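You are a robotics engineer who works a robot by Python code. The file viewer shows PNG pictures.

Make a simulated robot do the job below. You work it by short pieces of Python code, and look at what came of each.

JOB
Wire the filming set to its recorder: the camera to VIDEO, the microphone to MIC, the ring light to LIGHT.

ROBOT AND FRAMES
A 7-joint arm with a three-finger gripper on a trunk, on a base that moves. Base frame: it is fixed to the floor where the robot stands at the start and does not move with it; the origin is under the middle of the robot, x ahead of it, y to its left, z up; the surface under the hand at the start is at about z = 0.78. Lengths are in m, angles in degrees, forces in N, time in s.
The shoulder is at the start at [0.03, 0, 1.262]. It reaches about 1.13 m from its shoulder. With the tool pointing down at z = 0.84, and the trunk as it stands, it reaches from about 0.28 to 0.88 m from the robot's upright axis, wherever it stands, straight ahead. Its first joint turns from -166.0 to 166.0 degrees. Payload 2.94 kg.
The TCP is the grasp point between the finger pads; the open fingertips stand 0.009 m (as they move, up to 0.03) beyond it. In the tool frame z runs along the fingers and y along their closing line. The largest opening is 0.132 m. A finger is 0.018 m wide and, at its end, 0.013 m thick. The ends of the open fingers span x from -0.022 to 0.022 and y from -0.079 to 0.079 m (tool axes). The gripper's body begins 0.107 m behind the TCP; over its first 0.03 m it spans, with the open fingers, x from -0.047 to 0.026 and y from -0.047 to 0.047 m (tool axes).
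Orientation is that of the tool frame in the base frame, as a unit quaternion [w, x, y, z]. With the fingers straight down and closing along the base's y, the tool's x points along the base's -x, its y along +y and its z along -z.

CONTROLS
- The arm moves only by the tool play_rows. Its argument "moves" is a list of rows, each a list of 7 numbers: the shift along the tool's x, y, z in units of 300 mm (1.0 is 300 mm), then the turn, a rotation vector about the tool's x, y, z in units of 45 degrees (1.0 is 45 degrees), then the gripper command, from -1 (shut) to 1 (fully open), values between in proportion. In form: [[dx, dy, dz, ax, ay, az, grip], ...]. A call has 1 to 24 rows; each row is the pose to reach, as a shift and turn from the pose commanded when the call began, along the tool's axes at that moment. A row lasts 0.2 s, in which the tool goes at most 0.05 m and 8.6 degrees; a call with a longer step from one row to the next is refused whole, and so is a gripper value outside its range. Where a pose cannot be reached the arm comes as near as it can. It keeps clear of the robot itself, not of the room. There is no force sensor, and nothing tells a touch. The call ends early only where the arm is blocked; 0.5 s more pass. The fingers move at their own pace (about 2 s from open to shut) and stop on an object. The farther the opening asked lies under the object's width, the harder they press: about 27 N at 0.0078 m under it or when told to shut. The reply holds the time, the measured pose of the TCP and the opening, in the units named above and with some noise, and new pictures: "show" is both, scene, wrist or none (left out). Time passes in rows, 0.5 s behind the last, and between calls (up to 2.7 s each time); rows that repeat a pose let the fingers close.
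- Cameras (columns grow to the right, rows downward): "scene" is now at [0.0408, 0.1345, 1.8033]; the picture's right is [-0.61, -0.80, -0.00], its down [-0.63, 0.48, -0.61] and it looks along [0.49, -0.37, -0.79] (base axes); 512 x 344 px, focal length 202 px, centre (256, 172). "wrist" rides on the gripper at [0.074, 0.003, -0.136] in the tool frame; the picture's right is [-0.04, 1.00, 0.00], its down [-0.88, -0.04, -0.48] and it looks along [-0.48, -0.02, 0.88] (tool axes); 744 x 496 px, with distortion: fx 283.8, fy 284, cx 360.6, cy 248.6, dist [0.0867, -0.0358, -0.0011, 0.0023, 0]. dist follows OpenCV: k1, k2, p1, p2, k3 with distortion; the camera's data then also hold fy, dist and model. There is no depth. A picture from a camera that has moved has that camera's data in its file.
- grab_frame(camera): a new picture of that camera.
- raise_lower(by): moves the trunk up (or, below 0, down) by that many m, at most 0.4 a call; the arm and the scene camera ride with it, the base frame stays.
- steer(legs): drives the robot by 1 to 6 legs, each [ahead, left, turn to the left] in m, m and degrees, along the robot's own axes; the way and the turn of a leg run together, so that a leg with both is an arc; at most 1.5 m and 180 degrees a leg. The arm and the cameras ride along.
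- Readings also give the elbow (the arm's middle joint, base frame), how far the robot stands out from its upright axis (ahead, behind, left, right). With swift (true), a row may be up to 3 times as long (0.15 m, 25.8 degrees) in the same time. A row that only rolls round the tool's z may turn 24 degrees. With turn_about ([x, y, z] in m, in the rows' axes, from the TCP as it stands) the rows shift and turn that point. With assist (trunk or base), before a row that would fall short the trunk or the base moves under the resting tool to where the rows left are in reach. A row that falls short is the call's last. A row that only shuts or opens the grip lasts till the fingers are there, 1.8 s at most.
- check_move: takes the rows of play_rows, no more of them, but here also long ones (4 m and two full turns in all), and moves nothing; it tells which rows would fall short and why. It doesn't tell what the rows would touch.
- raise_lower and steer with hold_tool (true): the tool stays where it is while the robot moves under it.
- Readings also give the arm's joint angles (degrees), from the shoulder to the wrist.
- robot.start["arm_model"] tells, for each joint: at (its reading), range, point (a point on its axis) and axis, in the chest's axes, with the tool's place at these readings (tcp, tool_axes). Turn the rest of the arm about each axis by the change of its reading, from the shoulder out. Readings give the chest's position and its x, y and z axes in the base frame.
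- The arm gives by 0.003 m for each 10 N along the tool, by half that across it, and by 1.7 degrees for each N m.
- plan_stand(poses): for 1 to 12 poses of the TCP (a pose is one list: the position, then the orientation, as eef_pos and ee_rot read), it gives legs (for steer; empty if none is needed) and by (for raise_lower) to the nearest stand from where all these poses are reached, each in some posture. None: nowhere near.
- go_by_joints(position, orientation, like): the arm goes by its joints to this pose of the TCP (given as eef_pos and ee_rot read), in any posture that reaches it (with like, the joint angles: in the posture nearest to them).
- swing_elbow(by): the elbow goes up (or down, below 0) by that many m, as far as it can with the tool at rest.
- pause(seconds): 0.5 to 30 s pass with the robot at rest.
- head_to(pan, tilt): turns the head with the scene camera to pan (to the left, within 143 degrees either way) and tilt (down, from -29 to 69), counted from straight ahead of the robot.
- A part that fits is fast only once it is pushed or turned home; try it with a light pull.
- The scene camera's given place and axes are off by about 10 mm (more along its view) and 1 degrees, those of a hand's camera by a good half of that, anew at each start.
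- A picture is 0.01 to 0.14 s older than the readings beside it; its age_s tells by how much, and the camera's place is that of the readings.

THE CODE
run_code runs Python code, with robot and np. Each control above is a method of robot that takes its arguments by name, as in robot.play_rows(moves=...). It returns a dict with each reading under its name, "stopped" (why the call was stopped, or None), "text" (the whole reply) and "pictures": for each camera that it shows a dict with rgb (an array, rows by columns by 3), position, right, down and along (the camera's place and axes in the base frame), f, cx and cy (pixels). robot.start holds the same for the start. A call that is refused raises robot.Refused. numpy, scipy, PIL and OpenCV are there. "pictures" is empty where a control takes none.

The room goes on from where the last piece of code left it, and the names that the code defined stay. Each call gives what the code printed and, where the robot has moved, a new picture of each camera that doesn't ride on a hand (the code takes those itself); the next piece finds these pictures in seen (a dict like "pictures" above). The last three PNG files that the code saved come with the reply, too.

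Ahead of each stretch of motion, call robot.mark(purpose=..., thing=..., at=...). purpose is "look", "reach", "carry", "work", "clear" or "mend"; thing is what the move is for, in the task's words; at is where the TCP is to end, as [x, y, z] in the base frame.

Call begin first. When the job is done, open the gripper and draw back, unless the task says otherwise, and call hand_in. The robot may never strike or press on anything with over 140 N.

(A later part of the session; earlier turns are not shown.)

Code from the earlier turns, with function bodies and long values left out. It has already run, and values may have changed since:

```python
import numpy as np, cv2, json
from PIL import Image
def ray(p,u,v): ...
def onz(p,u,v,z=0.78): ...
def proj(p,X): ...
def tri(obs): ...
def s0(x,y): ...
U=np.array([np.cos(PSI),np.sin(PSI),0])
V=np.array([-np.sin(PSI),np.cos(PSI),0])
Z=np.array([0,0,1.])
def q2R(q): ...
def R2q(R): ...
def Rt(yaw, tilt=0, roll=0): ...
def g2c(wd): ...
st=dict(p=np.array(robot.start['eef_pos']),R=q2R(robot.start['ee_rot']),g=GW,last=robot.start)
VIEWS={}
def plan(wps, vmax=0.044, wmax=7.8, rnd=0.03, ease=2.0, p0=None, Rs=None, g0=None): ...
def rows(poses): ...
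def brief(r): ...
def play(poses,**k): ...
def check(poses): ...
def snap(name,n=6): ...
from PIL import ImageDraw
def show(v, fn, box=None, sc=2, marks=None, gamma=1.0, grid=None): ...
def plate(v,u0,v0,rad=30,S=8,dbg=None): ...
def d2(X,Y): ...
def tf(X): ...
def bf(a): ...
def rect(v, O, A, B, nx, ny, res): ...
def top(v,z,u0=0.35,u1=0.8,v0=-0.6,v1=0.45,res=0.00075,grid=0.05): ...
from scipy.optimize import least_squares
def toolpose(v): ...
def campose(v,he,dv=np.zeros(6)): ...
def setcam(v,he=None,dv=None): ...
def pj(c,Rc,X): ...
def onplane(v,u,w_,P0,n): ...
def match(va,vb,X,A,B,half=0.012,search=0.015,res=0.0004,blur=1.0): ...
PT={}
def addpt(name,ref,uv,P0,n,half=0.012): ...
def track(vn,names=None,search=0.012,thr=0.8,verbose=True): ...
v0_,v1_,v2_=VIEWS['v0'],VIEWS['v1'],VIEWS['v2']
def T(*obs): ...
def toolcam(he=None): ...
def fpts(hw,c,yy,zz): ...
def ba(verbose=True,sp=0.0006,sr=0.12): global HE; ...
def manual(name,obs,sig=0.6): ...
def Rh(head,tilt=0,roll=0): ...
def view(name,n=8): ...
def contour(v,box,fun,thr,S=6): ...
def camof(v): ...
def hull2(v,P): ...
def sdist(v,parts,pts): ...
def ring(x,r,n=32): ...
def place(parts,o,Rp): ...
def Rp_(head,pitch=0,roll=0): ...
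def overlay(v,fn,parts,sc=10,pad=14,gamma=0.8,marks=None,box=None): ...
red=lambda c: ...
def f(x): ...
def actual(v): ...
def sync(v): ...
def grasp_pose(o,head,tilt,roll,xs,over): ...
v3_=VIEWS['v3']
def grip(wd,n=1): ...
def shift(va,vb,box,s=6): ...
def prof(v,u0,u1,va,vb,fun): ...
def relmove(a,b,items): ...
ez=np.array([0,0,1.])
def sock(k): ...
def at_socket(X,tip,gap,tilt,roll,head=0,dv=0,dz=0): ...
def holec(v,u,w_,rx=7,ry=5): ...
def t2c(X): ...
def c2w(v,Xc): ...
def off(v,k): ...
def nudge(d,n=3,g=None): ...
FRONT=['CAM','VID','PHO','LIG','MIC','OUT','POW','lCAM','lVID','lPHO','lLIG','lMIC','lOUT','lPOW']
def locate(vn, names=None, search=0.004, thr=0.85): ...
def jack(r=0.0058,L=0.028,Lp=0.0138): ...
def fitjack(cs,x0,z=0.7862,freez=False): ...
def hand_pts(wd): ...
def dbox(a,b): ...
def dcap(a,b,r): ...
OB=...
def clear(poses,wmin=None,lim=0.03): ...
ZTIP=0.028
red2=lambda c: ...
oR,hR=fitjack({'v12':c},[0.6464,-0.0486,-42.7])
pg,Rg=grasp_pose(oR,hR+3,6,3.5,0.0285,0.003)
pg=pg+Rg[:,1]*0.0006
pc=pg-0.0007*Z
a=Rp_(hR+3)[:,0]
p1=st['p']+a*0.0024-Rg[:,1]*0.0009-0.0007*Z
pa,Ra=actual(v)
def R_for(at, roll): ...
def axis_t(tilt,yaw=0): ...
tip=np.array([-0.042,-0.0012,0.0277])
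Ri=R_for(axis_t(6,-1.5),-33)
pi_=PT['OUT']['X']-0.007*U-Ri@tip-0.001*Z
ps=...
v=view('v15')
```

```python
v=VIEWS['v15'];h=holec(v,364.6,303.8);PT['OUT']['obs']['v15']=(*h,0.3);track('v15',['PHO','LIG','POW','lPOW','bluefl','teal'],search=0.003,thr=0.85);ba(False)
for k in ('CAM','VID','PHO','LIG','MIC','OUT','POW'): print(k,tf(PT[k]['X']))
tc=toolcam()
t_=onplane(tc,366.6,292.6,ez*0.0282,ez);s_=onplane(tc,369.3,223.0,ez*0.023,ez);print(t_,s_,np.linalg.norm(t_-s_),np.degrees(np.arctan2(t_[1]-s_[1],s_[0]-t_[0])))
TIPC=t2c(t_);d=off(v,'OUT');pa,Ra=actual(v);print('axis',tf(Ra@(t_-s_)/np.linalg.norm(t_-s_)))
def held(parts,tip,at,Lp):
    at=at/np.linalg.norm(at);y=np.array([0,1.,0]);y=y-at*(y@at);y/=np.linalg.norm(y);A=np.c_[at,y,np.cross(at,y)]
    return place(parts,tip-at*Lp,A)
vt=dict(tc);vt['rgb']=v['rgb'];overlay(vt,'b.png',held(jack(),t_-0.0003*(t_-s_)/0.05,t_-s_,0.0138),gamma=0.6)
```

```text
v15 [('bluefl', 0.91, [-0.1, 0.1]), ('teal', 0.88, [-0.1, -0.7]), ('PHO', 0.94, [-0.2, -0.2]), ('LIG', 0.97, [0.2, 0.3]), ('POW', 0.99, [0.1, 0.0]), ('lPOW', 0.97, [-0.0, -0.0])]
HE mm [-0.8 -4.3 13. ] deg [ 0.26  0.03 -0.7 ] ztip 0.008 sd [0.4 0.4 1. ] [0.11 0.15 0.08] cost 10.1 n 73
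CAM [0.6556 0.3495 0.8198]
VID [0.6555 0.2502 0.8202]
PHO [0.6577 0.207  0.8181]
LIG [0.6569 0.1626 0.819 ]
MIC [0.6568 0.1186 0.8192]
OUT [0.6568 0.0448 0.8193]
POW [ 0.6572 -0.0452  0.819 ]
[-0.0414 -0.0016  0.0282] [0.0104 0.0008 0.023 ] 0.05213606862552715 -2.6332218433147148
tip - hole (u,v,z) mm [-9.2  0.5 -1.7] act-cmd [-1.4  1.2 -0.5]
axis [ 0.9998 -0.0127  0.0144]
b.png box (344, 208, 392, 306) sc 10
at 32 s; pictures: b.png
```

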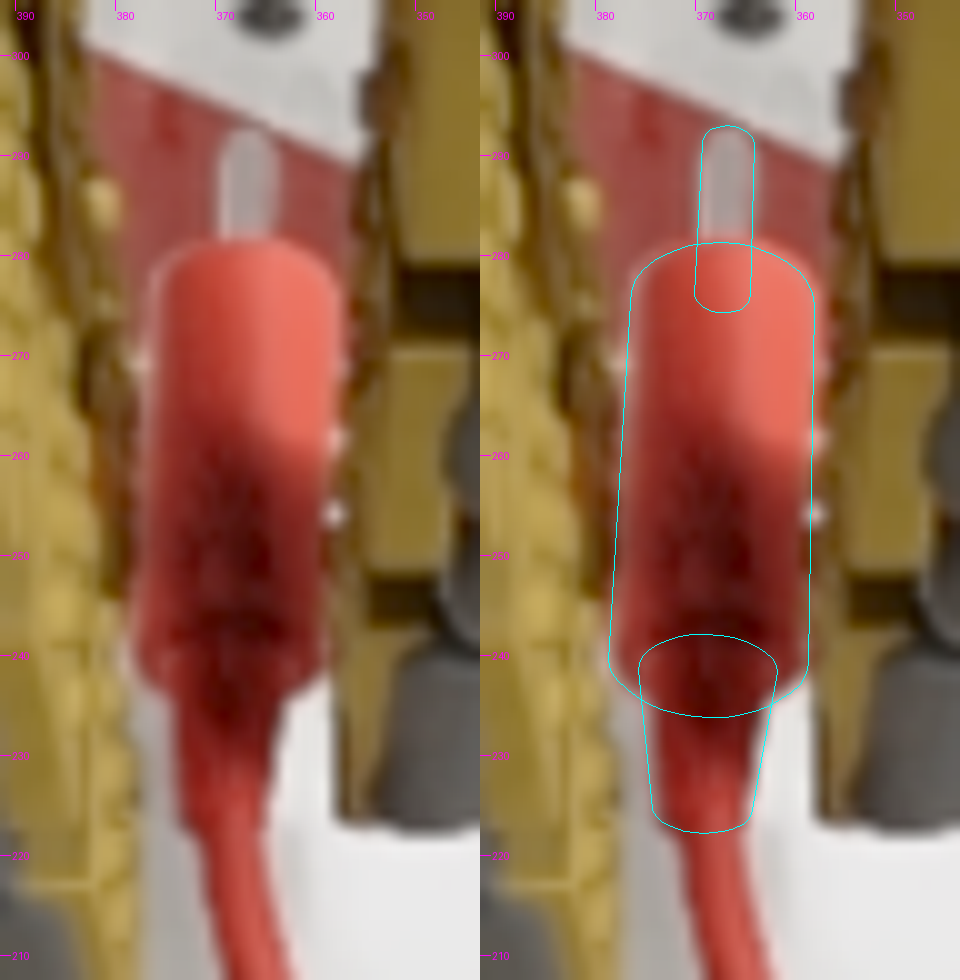

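```python
robot.mark(purpose='work',thing='red plug into the microphone OUT',at=list(map(float,st['p']+0.023*U)))
p0=st['p'].copy();play([(p0+bf([a,-d[1],-d[2]+0.0002]),st['R'],0) for a in (0.003,0.0065,0.0095,0.0115,0.0035-d[0])])
v=view('v16');locate('v16',FRONT+['bluefl','teal']);d=off(v,'OUT');show(v,'b.png',(346,268,390,312),20,gamma=0.8,marks=[proj(v,PT['OUT']['X'])[0]])
```

```text
t 33.3 stop None pos [0.6128, -0.0823, 0.8394] err mm [-1.7  1.2 -0.2] deg [0.07 0.3  0.17] w 0.0118 J [-6.2, 54.8, 11.2, 93.8, -56.4, 40.7, 66.2] chest [0.0077, 0.0021, 1.2587]
dv [ 0.2 -0.2 -0.2] [-0.02  0.01 -0.07] {'bluefl': [0.2, 0.3], 'teal': [-0.0, -0.8], 'LIG': [-0.1, -0.1], 'POW': [0.0, 0.2], 'lPOW': [0.0, 0.2]}
tip - hole (u,v,z) mm [2.9 0.1 0.5] act-cmd [-1.9  1.2  0. ]
b.png box (346, 268, 390, 312) sc 20
at 33 s; pictures: scene, b.png
```

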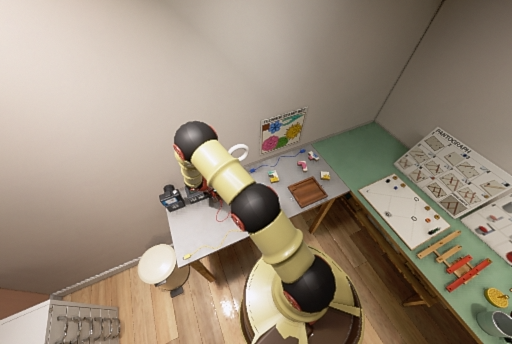

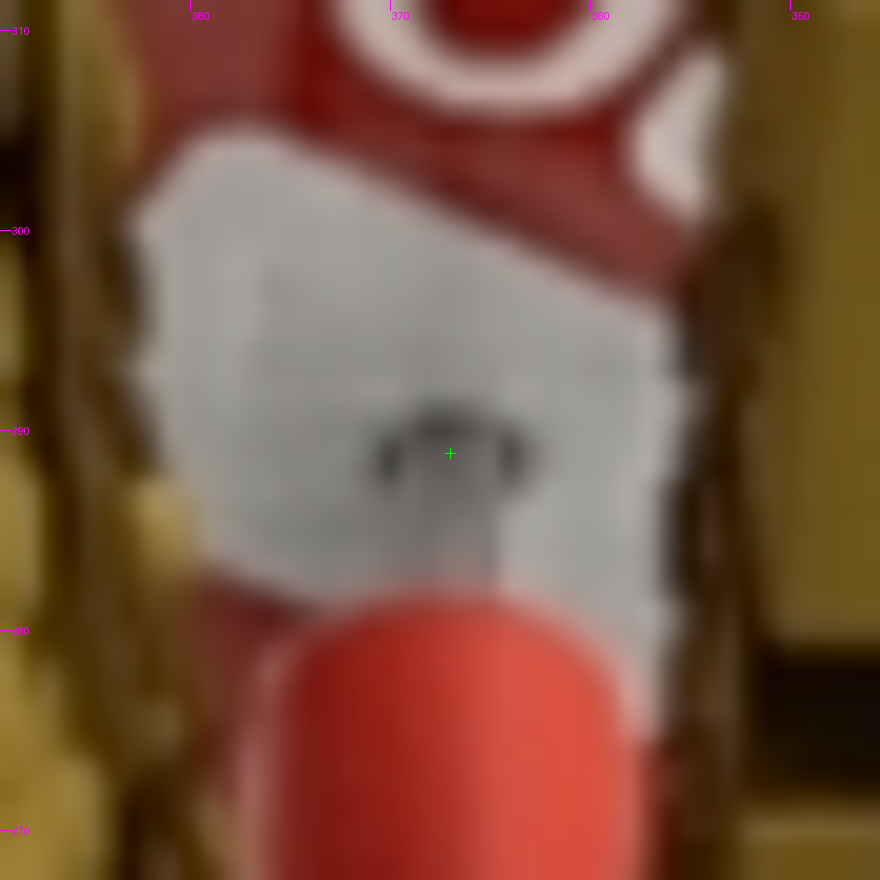

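```python
p0=st['p'].copy();play([(p0+U*a,st['R'],0) for a in (0.003,0.006,0.009,0.012,0.0145,0.016,0.0165)])
v=view('v17');locate('v17',FRONT+['bluefl','teal']);d=off(v,'OUT');show(v,'b.png',(335,210,405,330),9,gamma=0.7,marks=[proj(v,PT['OUT']['X'])[0]]);show(v,'a.png')
print('plug shift',shift(VIEWS['v16'],v,(361,215,377,242)),shift(VIEWS['v16'],v,(362,274,374,284)))
```

```text
t 34.9 stop None pos [0.6232, -0.0861, 0.8394] err mm [-7.4  1.1 -0.2] deg [-0.01  0.87 -0.36] w 0.0118 J [-5.7, 56.5, 10.2, 91.3, -54.1, 42.1, 63.0] chest [0.0049, 0.002, 1.2586]
dv [-0.5  0.8  0.6] [-0.1  0.  -0. ] {'bluefl': [0.3, 0.6], 'teal': [-0.0, -1.1], 'LIG': [-3.2, -1.0], 'POW': [-0.2, 0.1], 'lLIG': [1.0, 0.5], 'lPOW': [-0.0, 0.1]}
tip - hole (u,v,z) mm [13.4 -0.4 -0. ] act-cmd [-7.7  1.2 -0.2]
b.png box (335, 210, 405, 330) sc 9
a.png box (0, 0, 744, 496) sc 2
plug shift (array([-0.5 , -0.17]), 0.99) (array([1.17, 1.  ]), 0.89)
at 35 s; pictures: scene, b.png, a.png
```

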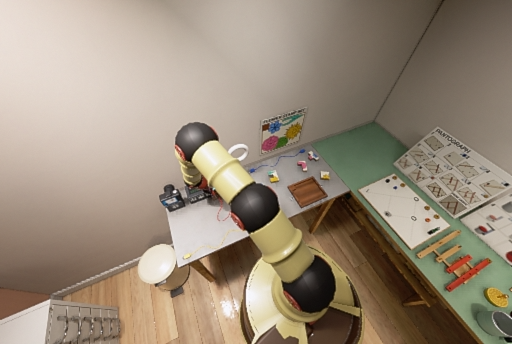

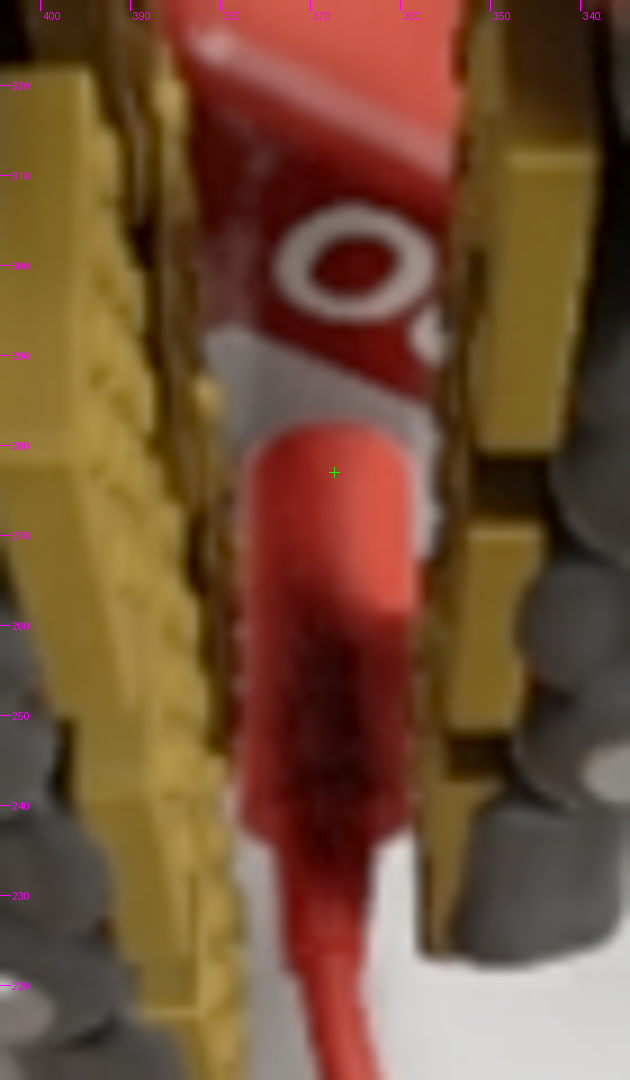

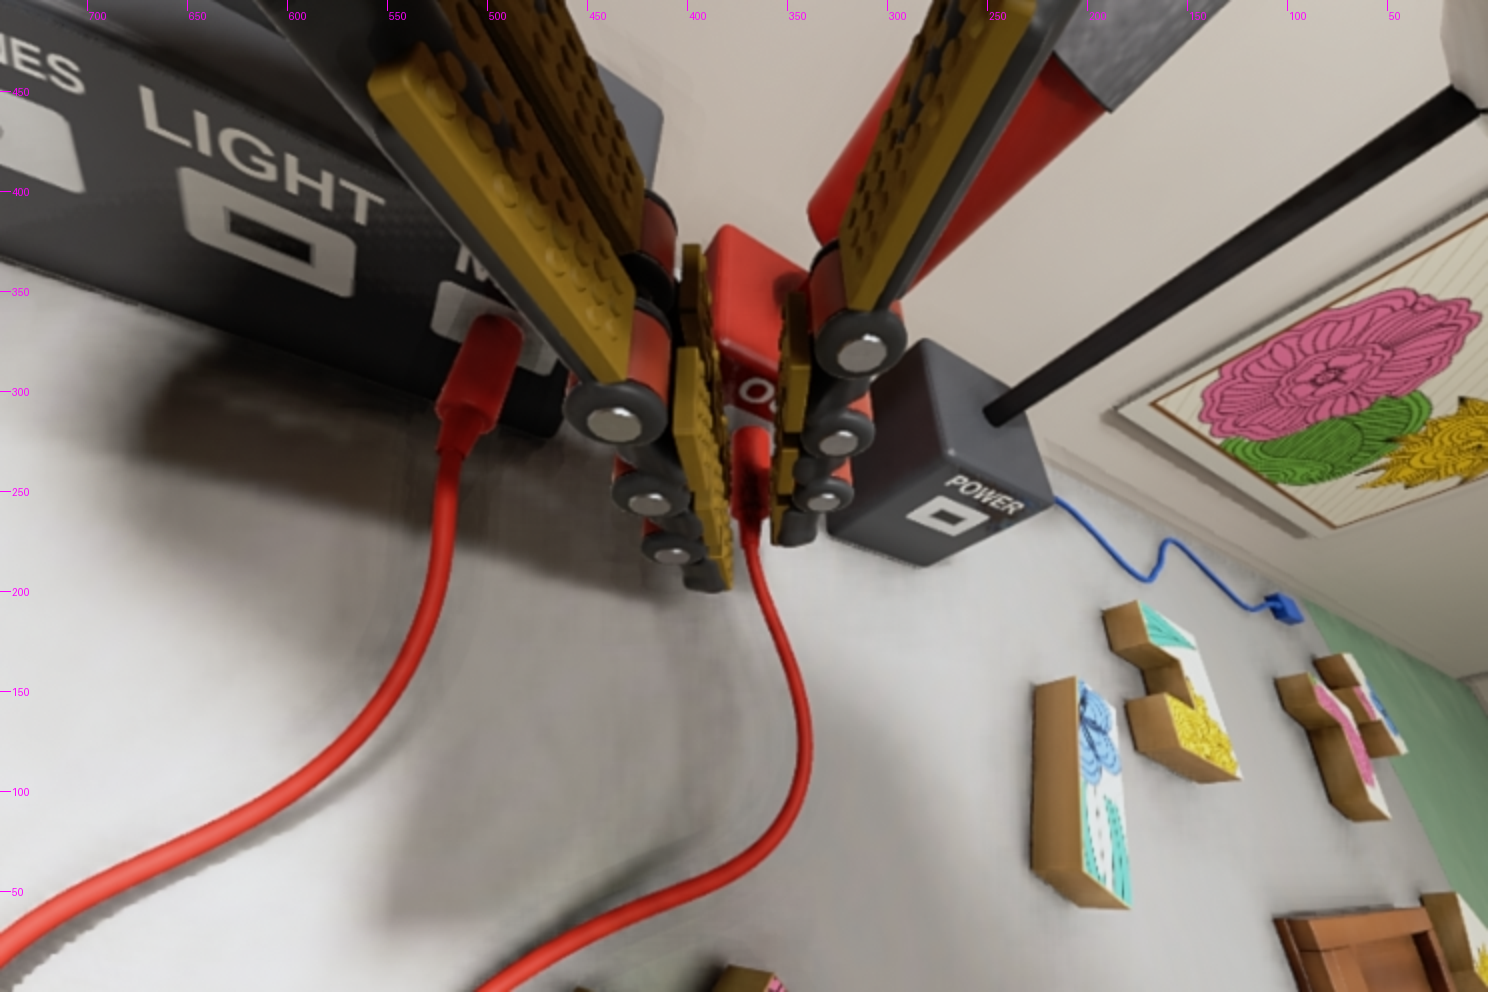

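```python
p0=st['p'].copy();play([(p0+U*a,st['R'],0) for a in (0.0015,0.0015,-0.002,-0.006,-0.009,-0.0095)])
v=view('v18');locate('v18',['POW','lPOW','bluefl','teal','lLIG']);d=off(v,'OUT');show(v,'b.png',(335,210,405,330),9,gamma=0.7,marks=[proj(v,PT['OUT']['X'])[0]])
print('plug shift',shift(VIEWS['v17'],v,(361,215,377,242)),shift(VIEWS['v17'],v,(360,274,376,286)),'label shift',shift(VIEWS['v17'],v,(358,291,378,310)))
# blue plugs, from the pictures already taken
for fn,vn in (('a.png','v1'),('c.png','v0')):
    a=top(VIEWS[vn],0.788,0.69,0.80,-0.2,-0.08,0.00018,0.01);b=top(VIEWS[vn],0.788,0.69,0.80,-0.59,-0.47,0.00018,0.01)
    o=Image.new('RGB',(a.width*2,a.height));o.paste(a,(0,0));o.paste(b,(a.width,0));o.save(fn)
```

```text
t 36.2 stop None pos [0.6228, -0.086, 0.8397] err mm [ 1.5 -1.   0.1] deg [0.07 0.16 0.1 ] w 0.0118 J [-5.9, 55.4, 10.9, 92.4, -55.8, 41.1, 65.0] chest [0.009, 0.0011, 1.2596]
dv [-0.9  0.9  0.3] [-0.04 -0.02  0.04] {'bluefl': [0.1, 0.2], 'teal': [0.0, -0.2], 'POW': [-0.2, 0.0], 'lLIG': [0.1, -0.0], 'lPOW': [-0.0, -0.0]}
tip - hole (u,v,z) mm [13.1  0.1  0.8] act-cmd [1.2 1.2 0.2]
b.png box (335, 210, 405, 330) sc 9
plug shift (array([0.  , 0.17]), 1.0) (array([ 0.  , -0.33]), 1.0) label shift (array([ 0.17, -0.17]), 0.99)
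at 36 s; pictures: scene, b.png, a.png, c.png
```

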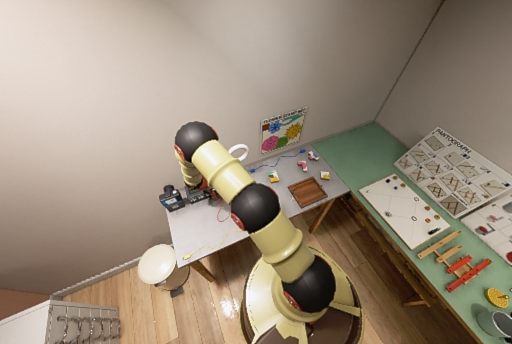

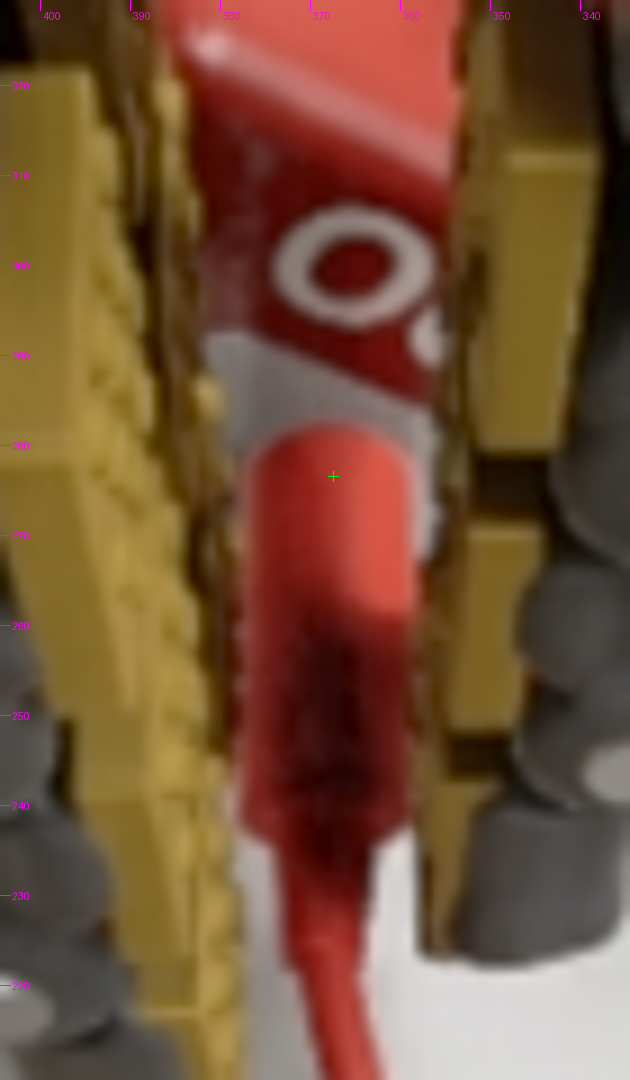

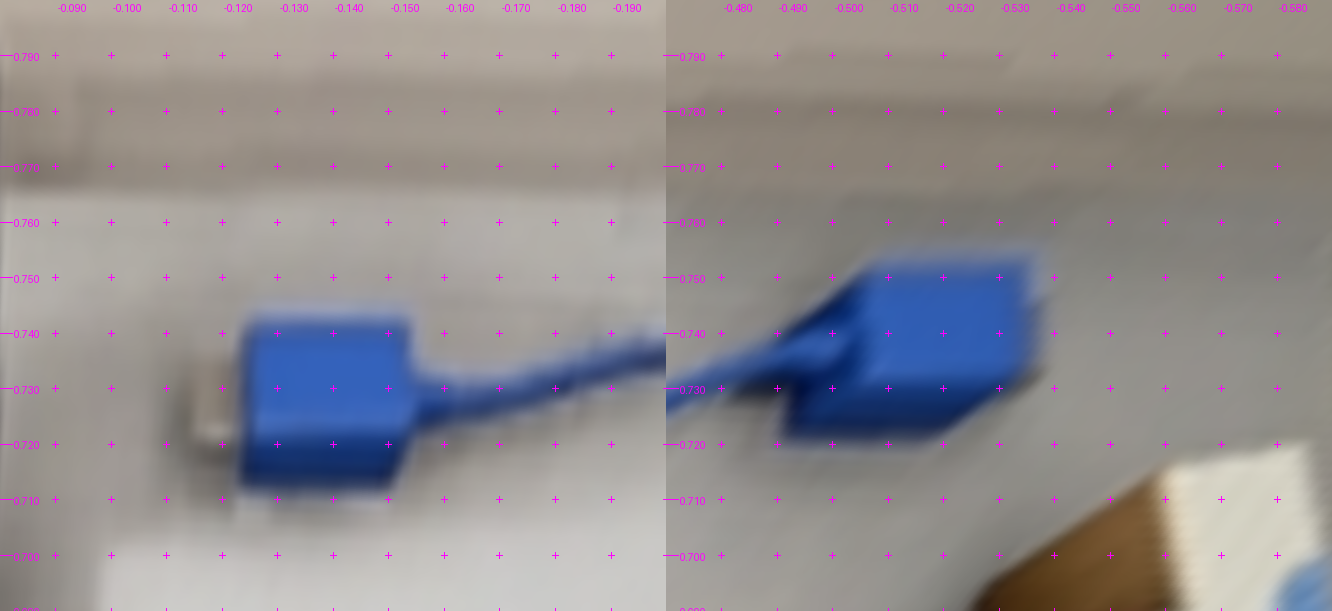

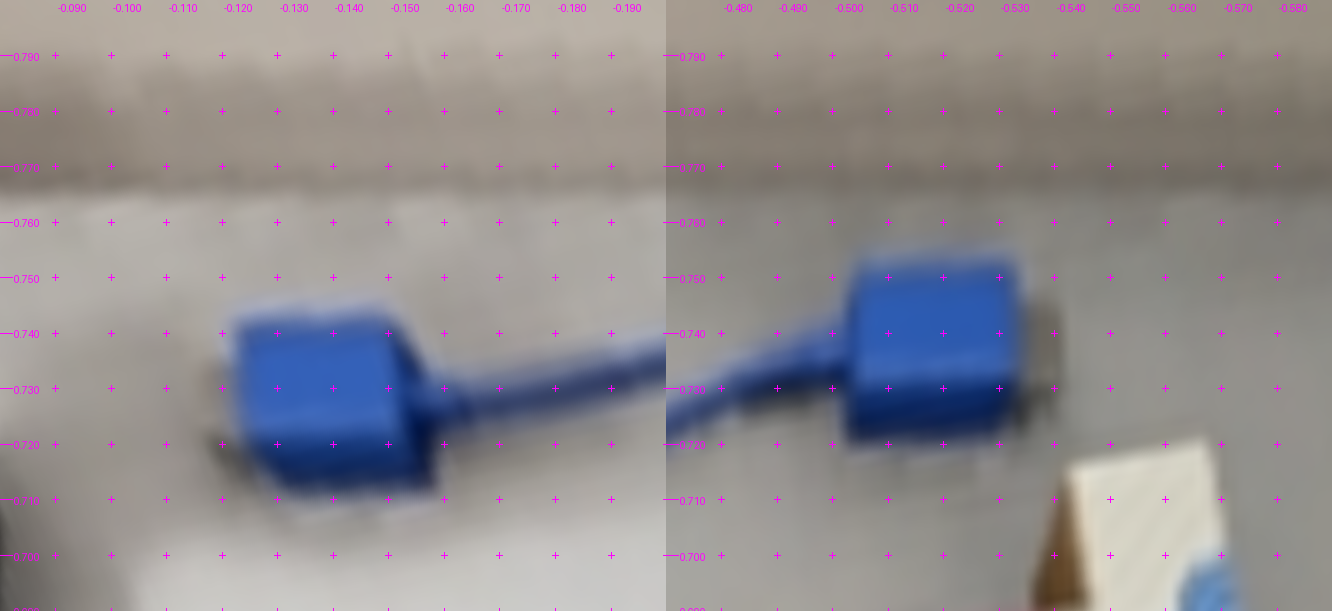

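```python
def boxp(x0,x1,w_,h,c=0.0008):
    P=[]
    for x,sx in ((x0,1),(x1,-1)):
        for sy in(-1,1):
            for sz in(-1,1):
                P+=[(x,sy*(w_/2-c),sz*(h/2-c)),(x+sx*c,sy*w_/2,sz*(h/2-c)),(x+sx*c,sy*(w_/2-c),sz*h/2)]
    return np.array(P)
def flat(L,W_,H,Ls,Ws,Hs): return [boxp(-L,0,W_,H),np.r_[ring(-L,0.004),ring(-L-0.009,0.0028)],boxp(0,Ls,Ws,Hs,0.0003)]
blue=lambda c:(c[...,2]-c[...,0])/(c[...,2]+c[...,0]+30)
def roi(v,parts,pad=5):
    a=np.concatenate([pj(*camof(v),P) for P in parts]);return (*(a.min(0)-pad),*(a.max(0)+pad))
def fitflat(vs,x0,dims,fun,thr,free=False,z0=None,keep=None,lim=3.0):
    x=np.r_[x0[0],x0[1],x0[2]/1000,(z0 or 0.78+dims[2]/2),dims[:3]];x00=x.copy()
    mk=lambda x:place(flat(*x[4:7],*dims[3:]),bf([x[0],x[1],x[3]]),Rp_(x[2]*1000))
    for it in range(2):
        cs={}
        for k in vs:
            parts=mk(x);c=contour(VIEWS[k],roi(VIEWS[k],parts[:1],7),fun,thr);c=c[abs(sdist(VIEWS[k],parts[:1],c))<(lim if it else 2*lim)]
            c=c[sdist(VIEWS[k],parts[1:2],c)>1.5]
            if keep and k in keep: c=c[keep[k](c)]
            cs[k]=c
        def f(x):
            parts=mk(x)
            return np.concatenate([sdist(VIEWS[k],parts[:1],c)/np.sqrt(len(c)/20)/0.4 for k,c in cs.items()]+[[(x[3]-x00[3])/(0.003 if free else 0.0001)],(x[4:]-x00[4:])/(0.003 if free else 0.0001)])
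        s=least_squares(f,x,x_scale=0.001,diff_step=1e-4,loss='soft_l1');x=s.x
    print('shoulder',x[[0,1,3]],'head',round(x[2]*1000,1),'dims',x[4:],'cost',round(s.cost,1))
    return bf([x[0],x[1],x[3]]),x[2]*1000,x[4:]
BD=[0.028,0.02,0.012,0.009,0.012,0.0045]
oB,hB,dm=fitflat(['v0','v1','v12'],[0.729,-0.123,90],BD,blue,0.4,True,keep={'v12':lambda c:c[:,0]<365})
for fn,k in zip('abc',['v0','v1','v12']): overlay(VIEWS[k],fn+'.png',place(flat(*dm,*BD[3:]),oB,Rp_(hB)),sc=12,pad=8)
```

```text
shoulder [ 0.7294 -0.125   0.786 ] head 91.2 dims [0.0272 0.0193 0.0109] cost 17.2
a.png box (431, 364, 471, 392) sc 12
b.png box (292, 247, 337, 276) sc 12
c.png box (329, 344, 387, 391) sc 12
at 36 s; pictures: a.png, b.png, c.png
```

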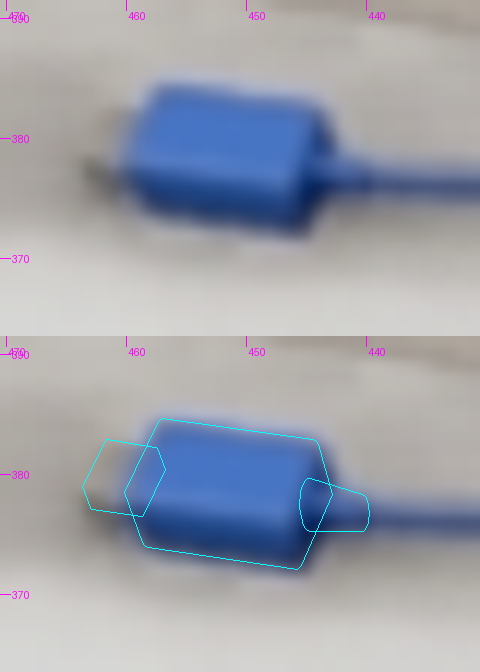

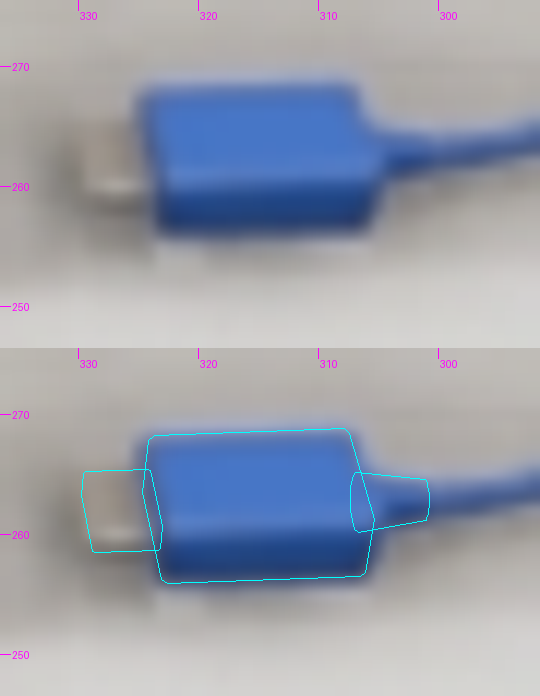

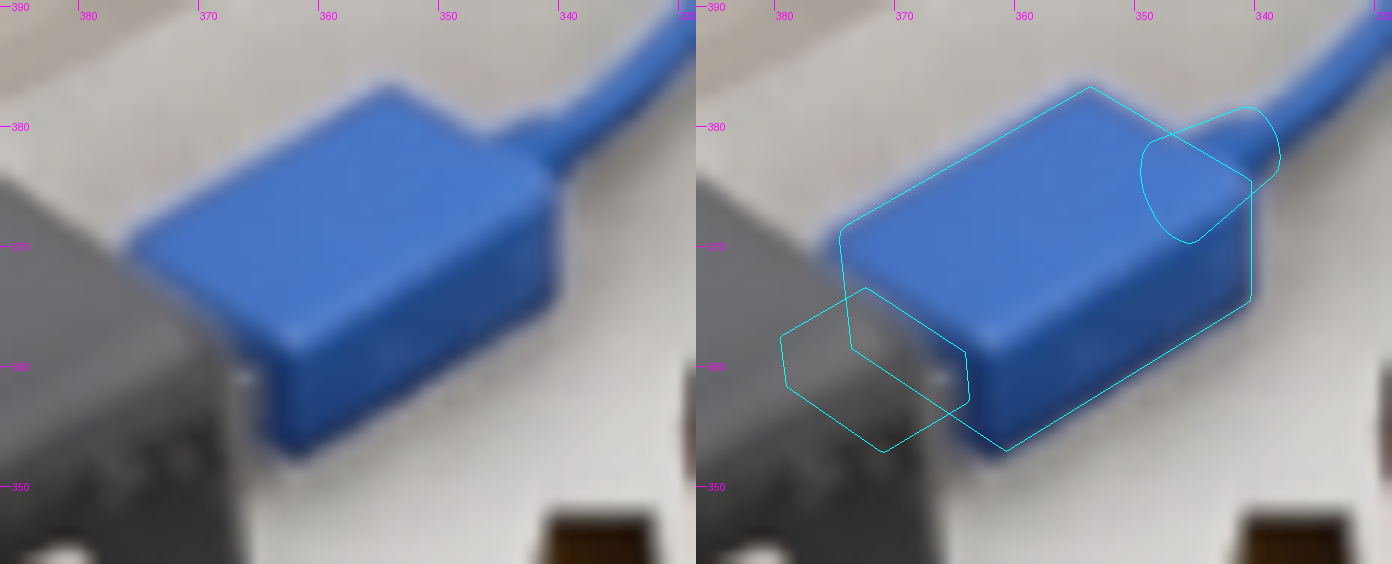

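```python
OB['redM']=dcap([0.60,0.1186,0.817],[0.656,0.1186,0.819],0.006)
OB['Cpiece']=dbox([0.585,-0.262,0],[0.678,-0.195,0.801])
oB=bf([0.7294,-0.1243,0.786]);hB=91
def grasp_box(o,head,tilt,roll,xs,wd,gap=0.0006):
    R_=Rh(head,tilt,roll);a=Rp_(head)[:,0]
    low=min((R_@np.array([x,y,0]))[2] for x,y in [(0.022,wd/2),(0.022,wd/2+0.011),(0.009,-wd/2-0.011),(-0.022,wd/2+0.011)])
    p_=o-R_@np.array([-xs,0,ZTIP]);ztc=(p_+R_@np.array([0,0,ZTIP]))[2]
    return p_+R_[:,2]*(0.78+gap-low-ztc)/R_[2,2],R_
pg,Rg=grasp_box(oB,hB,7,-3,0.0245,0.03);print(tf(pg),Rg.T@(oB-pg));clear([(pg,Rg,0.032)])
pre=pg-Rg[:,2]*0.03
z0=st['R'][:,2]
ps=plan([(st['p']-z0*0.018-0.004*U,st['R'],0.032),(bf([0.58,0.06,0.875]),Rh(3,7,-22),0.032),(bf([0.555,-0.04,0.885]),Rh(30,7,-8),0.032),(bf([0.585,-0.16,0.885]),Rh(65,8,-3),0.032),(bf([0.68,-0.18,0.865]),Rh(88,8,-3),0.032),(pre,Rg,0.032)],vmax=0.036,wmax=7.5,rnd=0.022)
ps=[(a,b,0.032) for a,b,c in ps]
clear(ps,0.032);check(ps)
```

```text
[ 0.7285 -0.1522  0.8124] [-0.0245 -0.      0.0296]
clear {'ring': (0.0221, 0), 'wall': (0.0135, 0), 'table': (0.0004, 0), 'Cpiece': (0.0276, 0)}
clear {'rec': (0.0138, 0), 'micb': (0.0106, 0), 'mic': (0.0221, 0), 'ring': (0.0293, 17), 'wall': (0.015, 17), 'table': (0.0255, 0), 'green': (0.0273, 4), 'redM': (0.0219, 0), 'Cpiece': (0.0238, 15)}
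18 every row is in reach
at 36 s; pictures: scene
```

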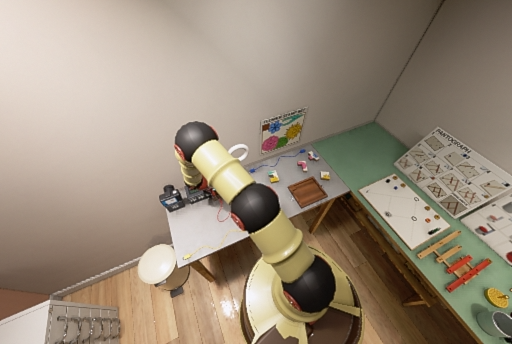

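```python
robot.mark(purpose='clear',thing='red plug in the microphone',at=list(map(float,st['p']-z0*0.018)))
grip(0.032)
robot.mark(purpose='reach',thing='blue ring light lead, left plug',at=list(map(float,pg)))
play(ps)
v=view('v19');show(v,'a.png')
overlay(v,'b.png',place(flat(*BD),oB,Rp_(hB)),sc=9)
```

```text
t 37.3 stop None pos [0.6206, -0.0855, 0.8395] err mm [-0.7 -0.5 -0.1] deg [-0.08  0.17  0.09] w 0.0317 J [-5.9, 55.2, 11.0, 92.6, -56.0, 41.1, 65.2] chest [0.0067, 0.0022, 1.2583]
t 43.3 stop None pos [0.6719, -0.3178, 0.8412] err mm [-1.4 -2.3 -0.9] deg [0.17 0.12 0.12] w 0.0317 J [29.2, 69.8, -11.7, 84.6, 12.8, 36.8, -117.6] chest [0.0083, -0.0034, 1.2544]
a.png box (0, 0, 744, 496) sc 2
b.png box (335, 187, 394, 275) sc 9
at 43 s; pictures: scene, a.png, b.png
```

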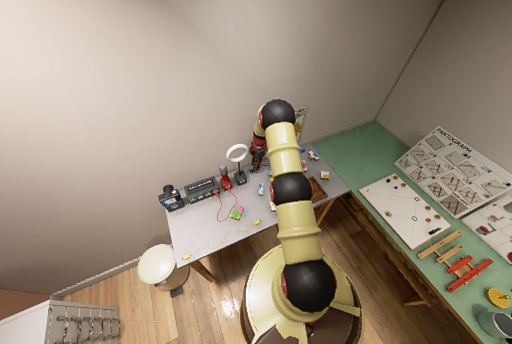

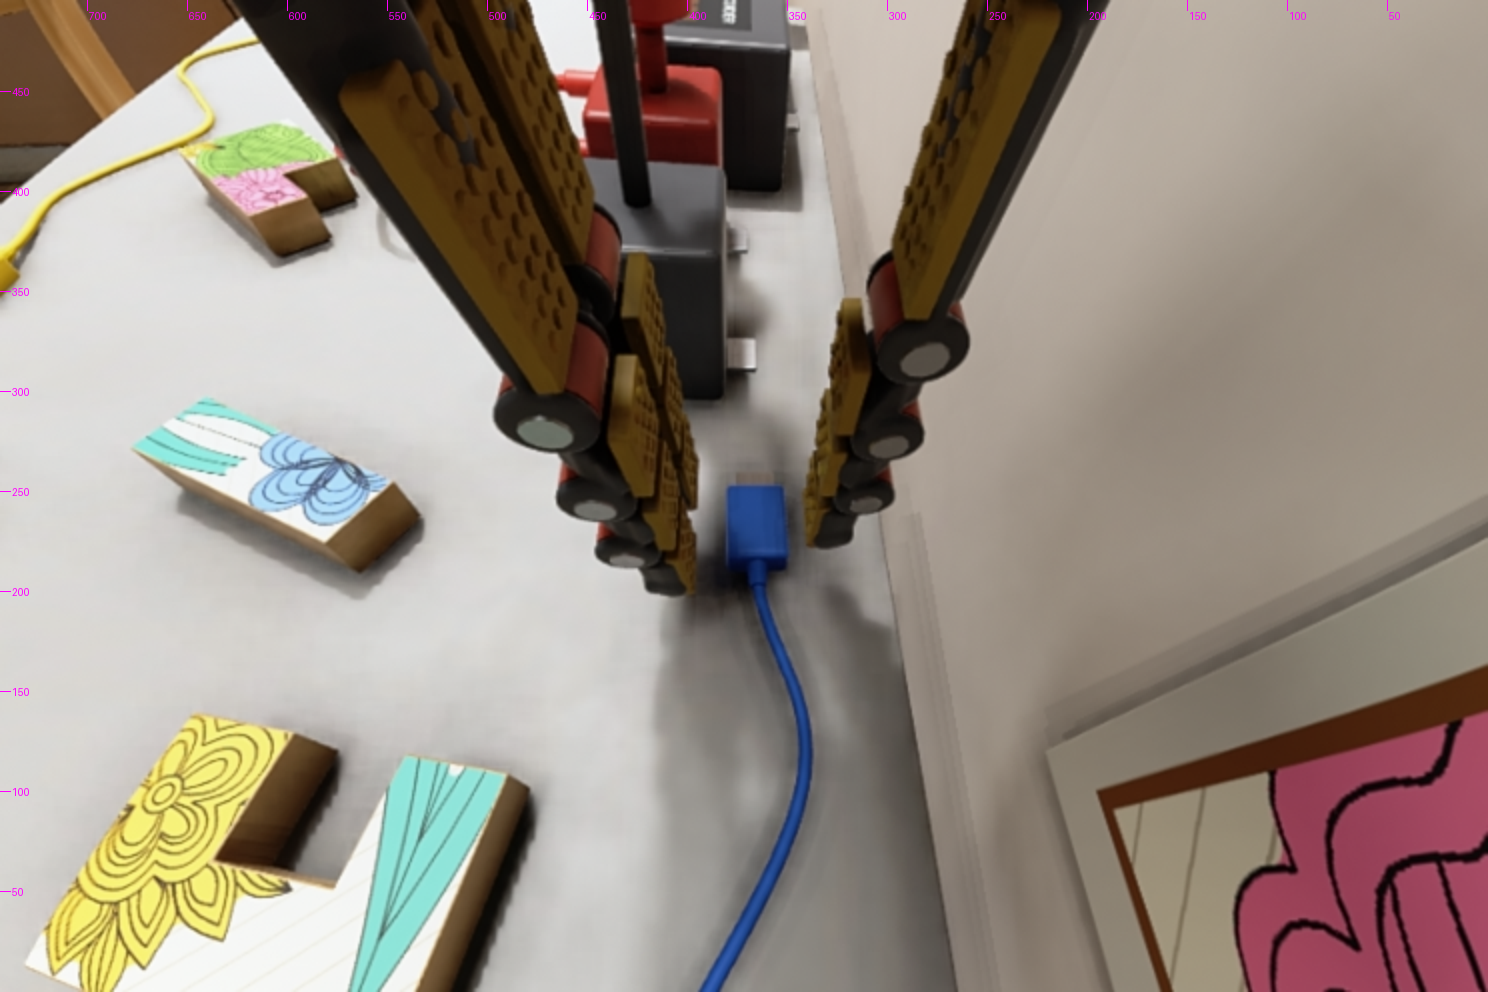

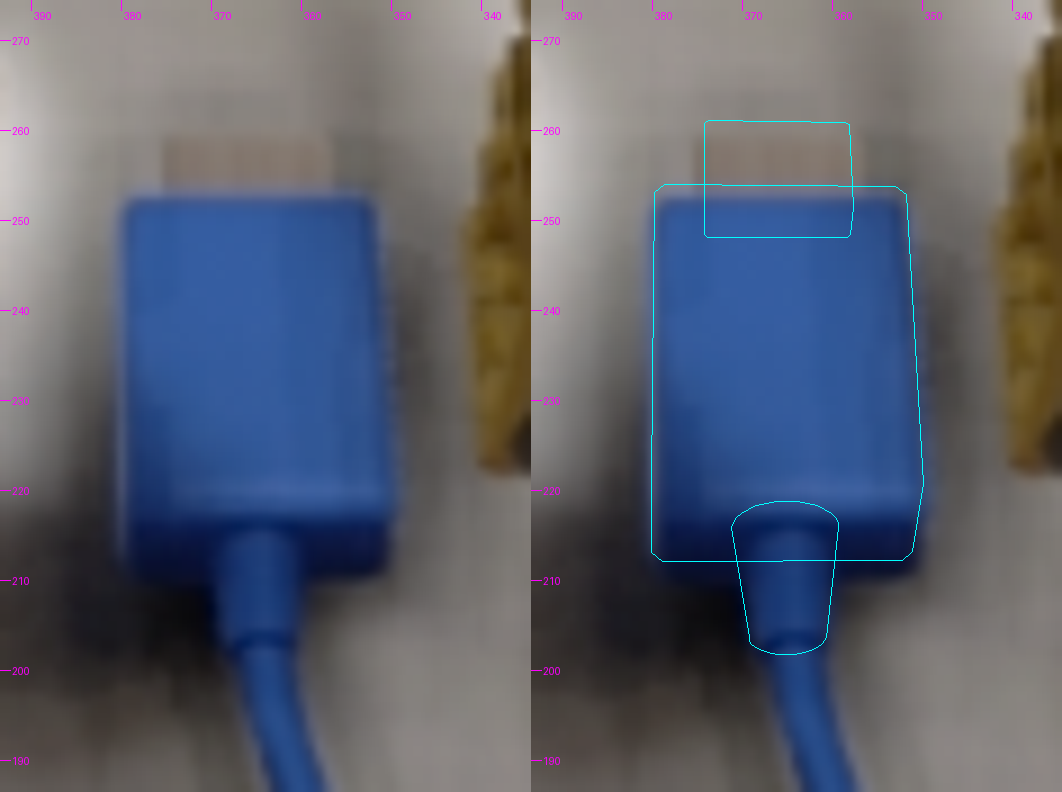

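```python
v=VIEWS['v19'];locate('v19',['bluefl','teal','yelC'],thr=0.75)
print('blue shell',[tf(onz(v,a,b,0.788)) for a,b in [(375.3,258.8),(356.6,259.0),(380,252.4),(351.8,252.3)]])
ims=[]
for k,vn in (('CAM','v2'),('VID','v6'),('LIG','v15'),('POW','v1'),('POW','v16'),('VID','v2'),('LIG','v2'),('CAM','v3')):
    a=Image.fromarray(rect(VIEWS[vn],PT[k]['X']+0.018*V+0.012*Z,-V,-Z,360,240,0.0001));d=ImageDraw.Draw(a);d.text((4,4),k+' '+vn,fill=(255,0,255))
    for m in range(-10,11): d.line([180+m*10,200,180+m*10,206 if m%5 else 214],fill=(255,0,255))
    for m in range(-5,6): d.line([310,120+m*10,316 if m%5 else 324,120+m*10],fill=(255,0,255))
    ims.append(a)
o=Image.new('RGB',(1440,480))
for i,a in enumerate(ims): o.paste(a,(360*(i%4),240*(i//4)))
o.save('a.png')
a=top(v1_,0.8,0.44,0.6,-0.04,0.12,0.00025,0.02);b=top(v,0.8,0.44,0.6,-0.04,0.12,0.00025,0.02);o=Image.new('RGB',(a.width*2,a.height));o.paste(a,(0,0));o.paste(b,(a.width,0));o.save('b.png')
a=top(v0_,0.788,0.37,0.46,-0.07,0.03,0.00017,0.01);b=top(v3_,0.788,0.37,0.46,0.33,0.43,0.00017,0.01);o=Image.new('RGB',(a.width*2,a.height));o.paste(a,(0,0));o.paste(b,(a.width,0));o.save('c.png')
```

```text
dv [ 0.7  0.3 -0.7] [-0.04 -0.11 -0.06] {'bluefl': [0.1, 0.1], 'teal': [-0.2, -0.1]}
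blue shell [array([ 0.7233, -0.1178,  0.788 ]), array([ 0.7371, -0.1172,  0.788 ]), array([ 0.72  , -0.1237,  0.788 ]), array([ 0.7405, -0.1233,  0.788 ])]
at 43 s; pictures: a.png, b.png, c.png
```

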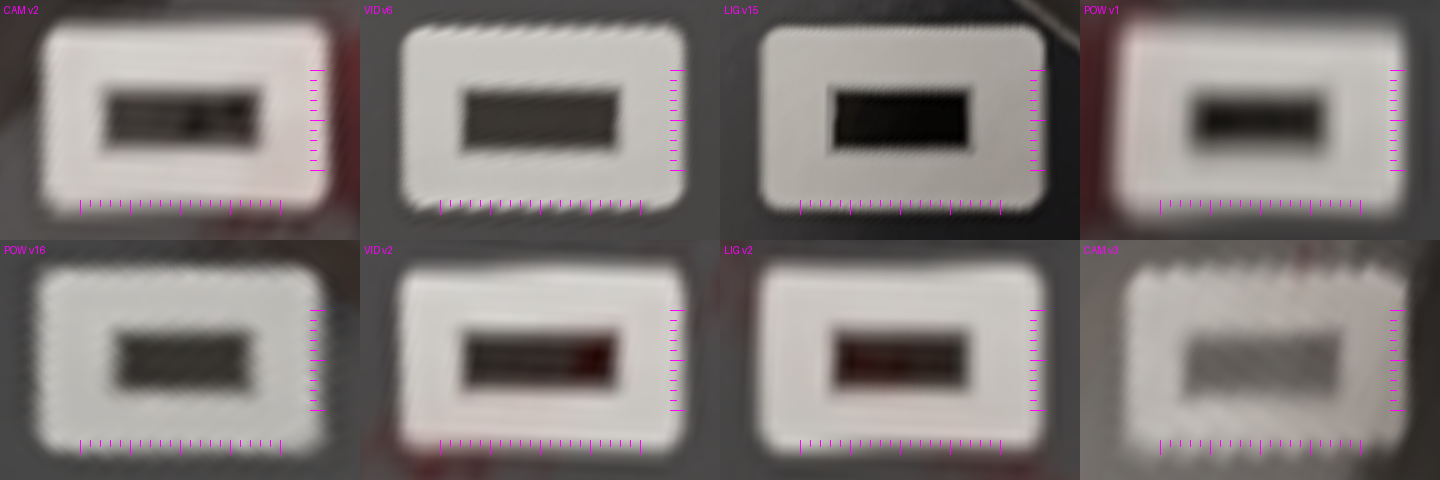

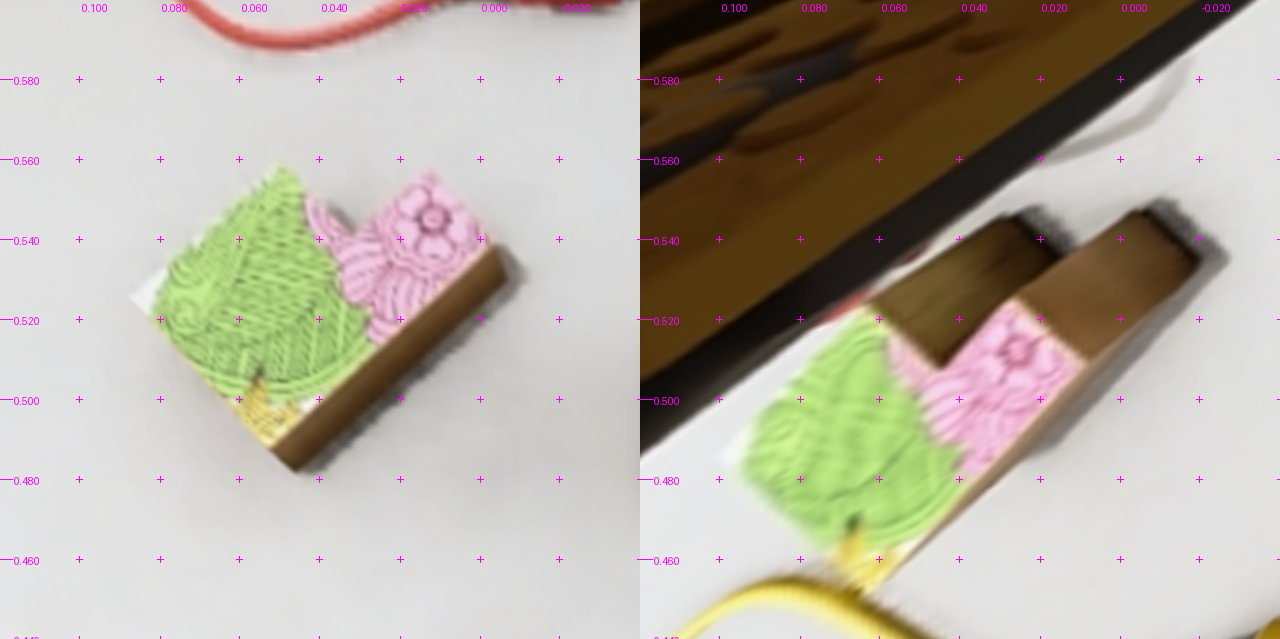

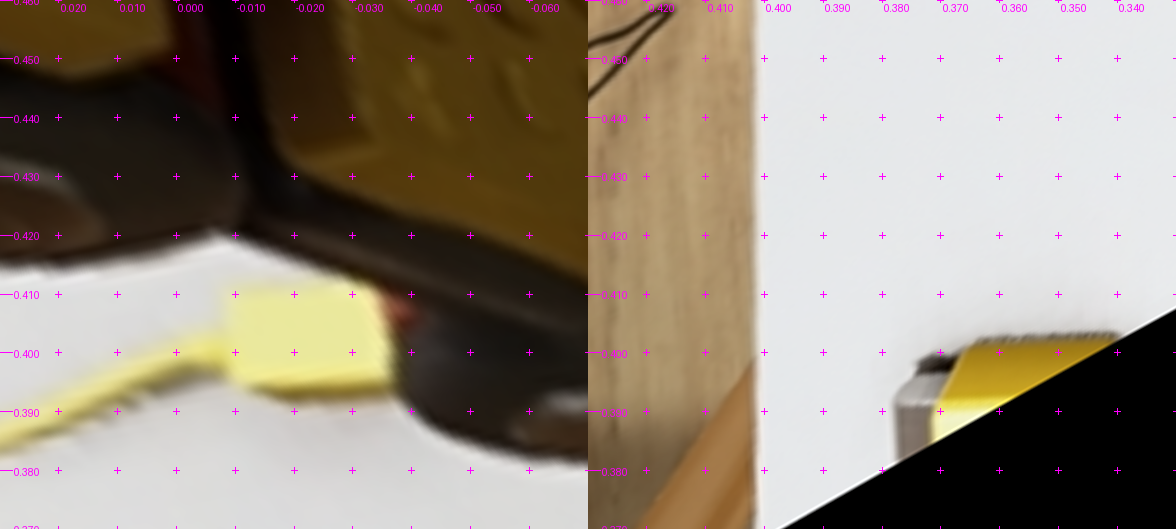

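```python
for vn,xy in (('v1',(633,677)),('v6',(1097,777)),('v9',(1122,858)),('v12',(803,843)),('v15',(792,915)),('v19',(262,197))): print(vn,tf(onz(VIEWS[vn],*d2(*xy),0.8)))
for vn,xy in (('v15',(783,848)),('v17',(773,974))): print(vn,'corner',tf(onz(VIEWS[vn],*d2(*xy),0.8)))
v=VIEWS['v19']
BD=[0.028,0.0205,0.0115,0.009,0.0139,0.0045]
oB,hB,dm=fitflat(['v0','v1','v12','v19'],[0.730,-0.125,91],BD,blue,0.36,True,z0=0.786,keep={'v12':lambda c:c[:,0]<365})
BD[:3]=dm
oB,hB,dm=fitflat(['v19'],[0.730,-0.125,91],BD,blue,0.36,False,z0=oB[2])
overlay(v,'b.png',place(flat(*BD),oB,Rp_(hB)),sc=9)
print('act-cmd',tf(actual(v)[0]-st['p'])*1e3)
ss=np.array([robot.grab_frame(camera='scene')['pictures']['scene']['rgb'] for i in range(8)],float).mean(0).astype(np.uint8)
Image.fromarray(ss).crop((155,160,290,270)).resize((1350,1100),Image.BICUBIC).save('c.png')
```

```text
v1 [0.545  0.0118 0.8   ]
v6 [0.5447 0.0092 0.8   ]
v9 [0.5451 0.009  0.8   ]
v12 [0.5446 0.0112 0.8   ]
v15 [0.5146 0.0218 0.8   ]
v19 [0.5074 0.0245 0.8   ]
v15 corner [0.5271 0.0241 0.8   ]
v17 corner [0.5266 0.0251 0.8   ]
shoulder [ 0.7302 -0.1246  0.7853] head 91.8 dims [0.0289 0.0204 0.0105] cost 31.6
shoulder [ 0.7302 -0.1246  0.7853] head 91.7 dims [0.029  0.0204 0.0105] cost 7.4
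b.png box (335, 185, 394, 274) sc 9
act-cmd [-0.5098 -1.5975 -0.9435]
at 43 s; pictures: b.png, c.png
```

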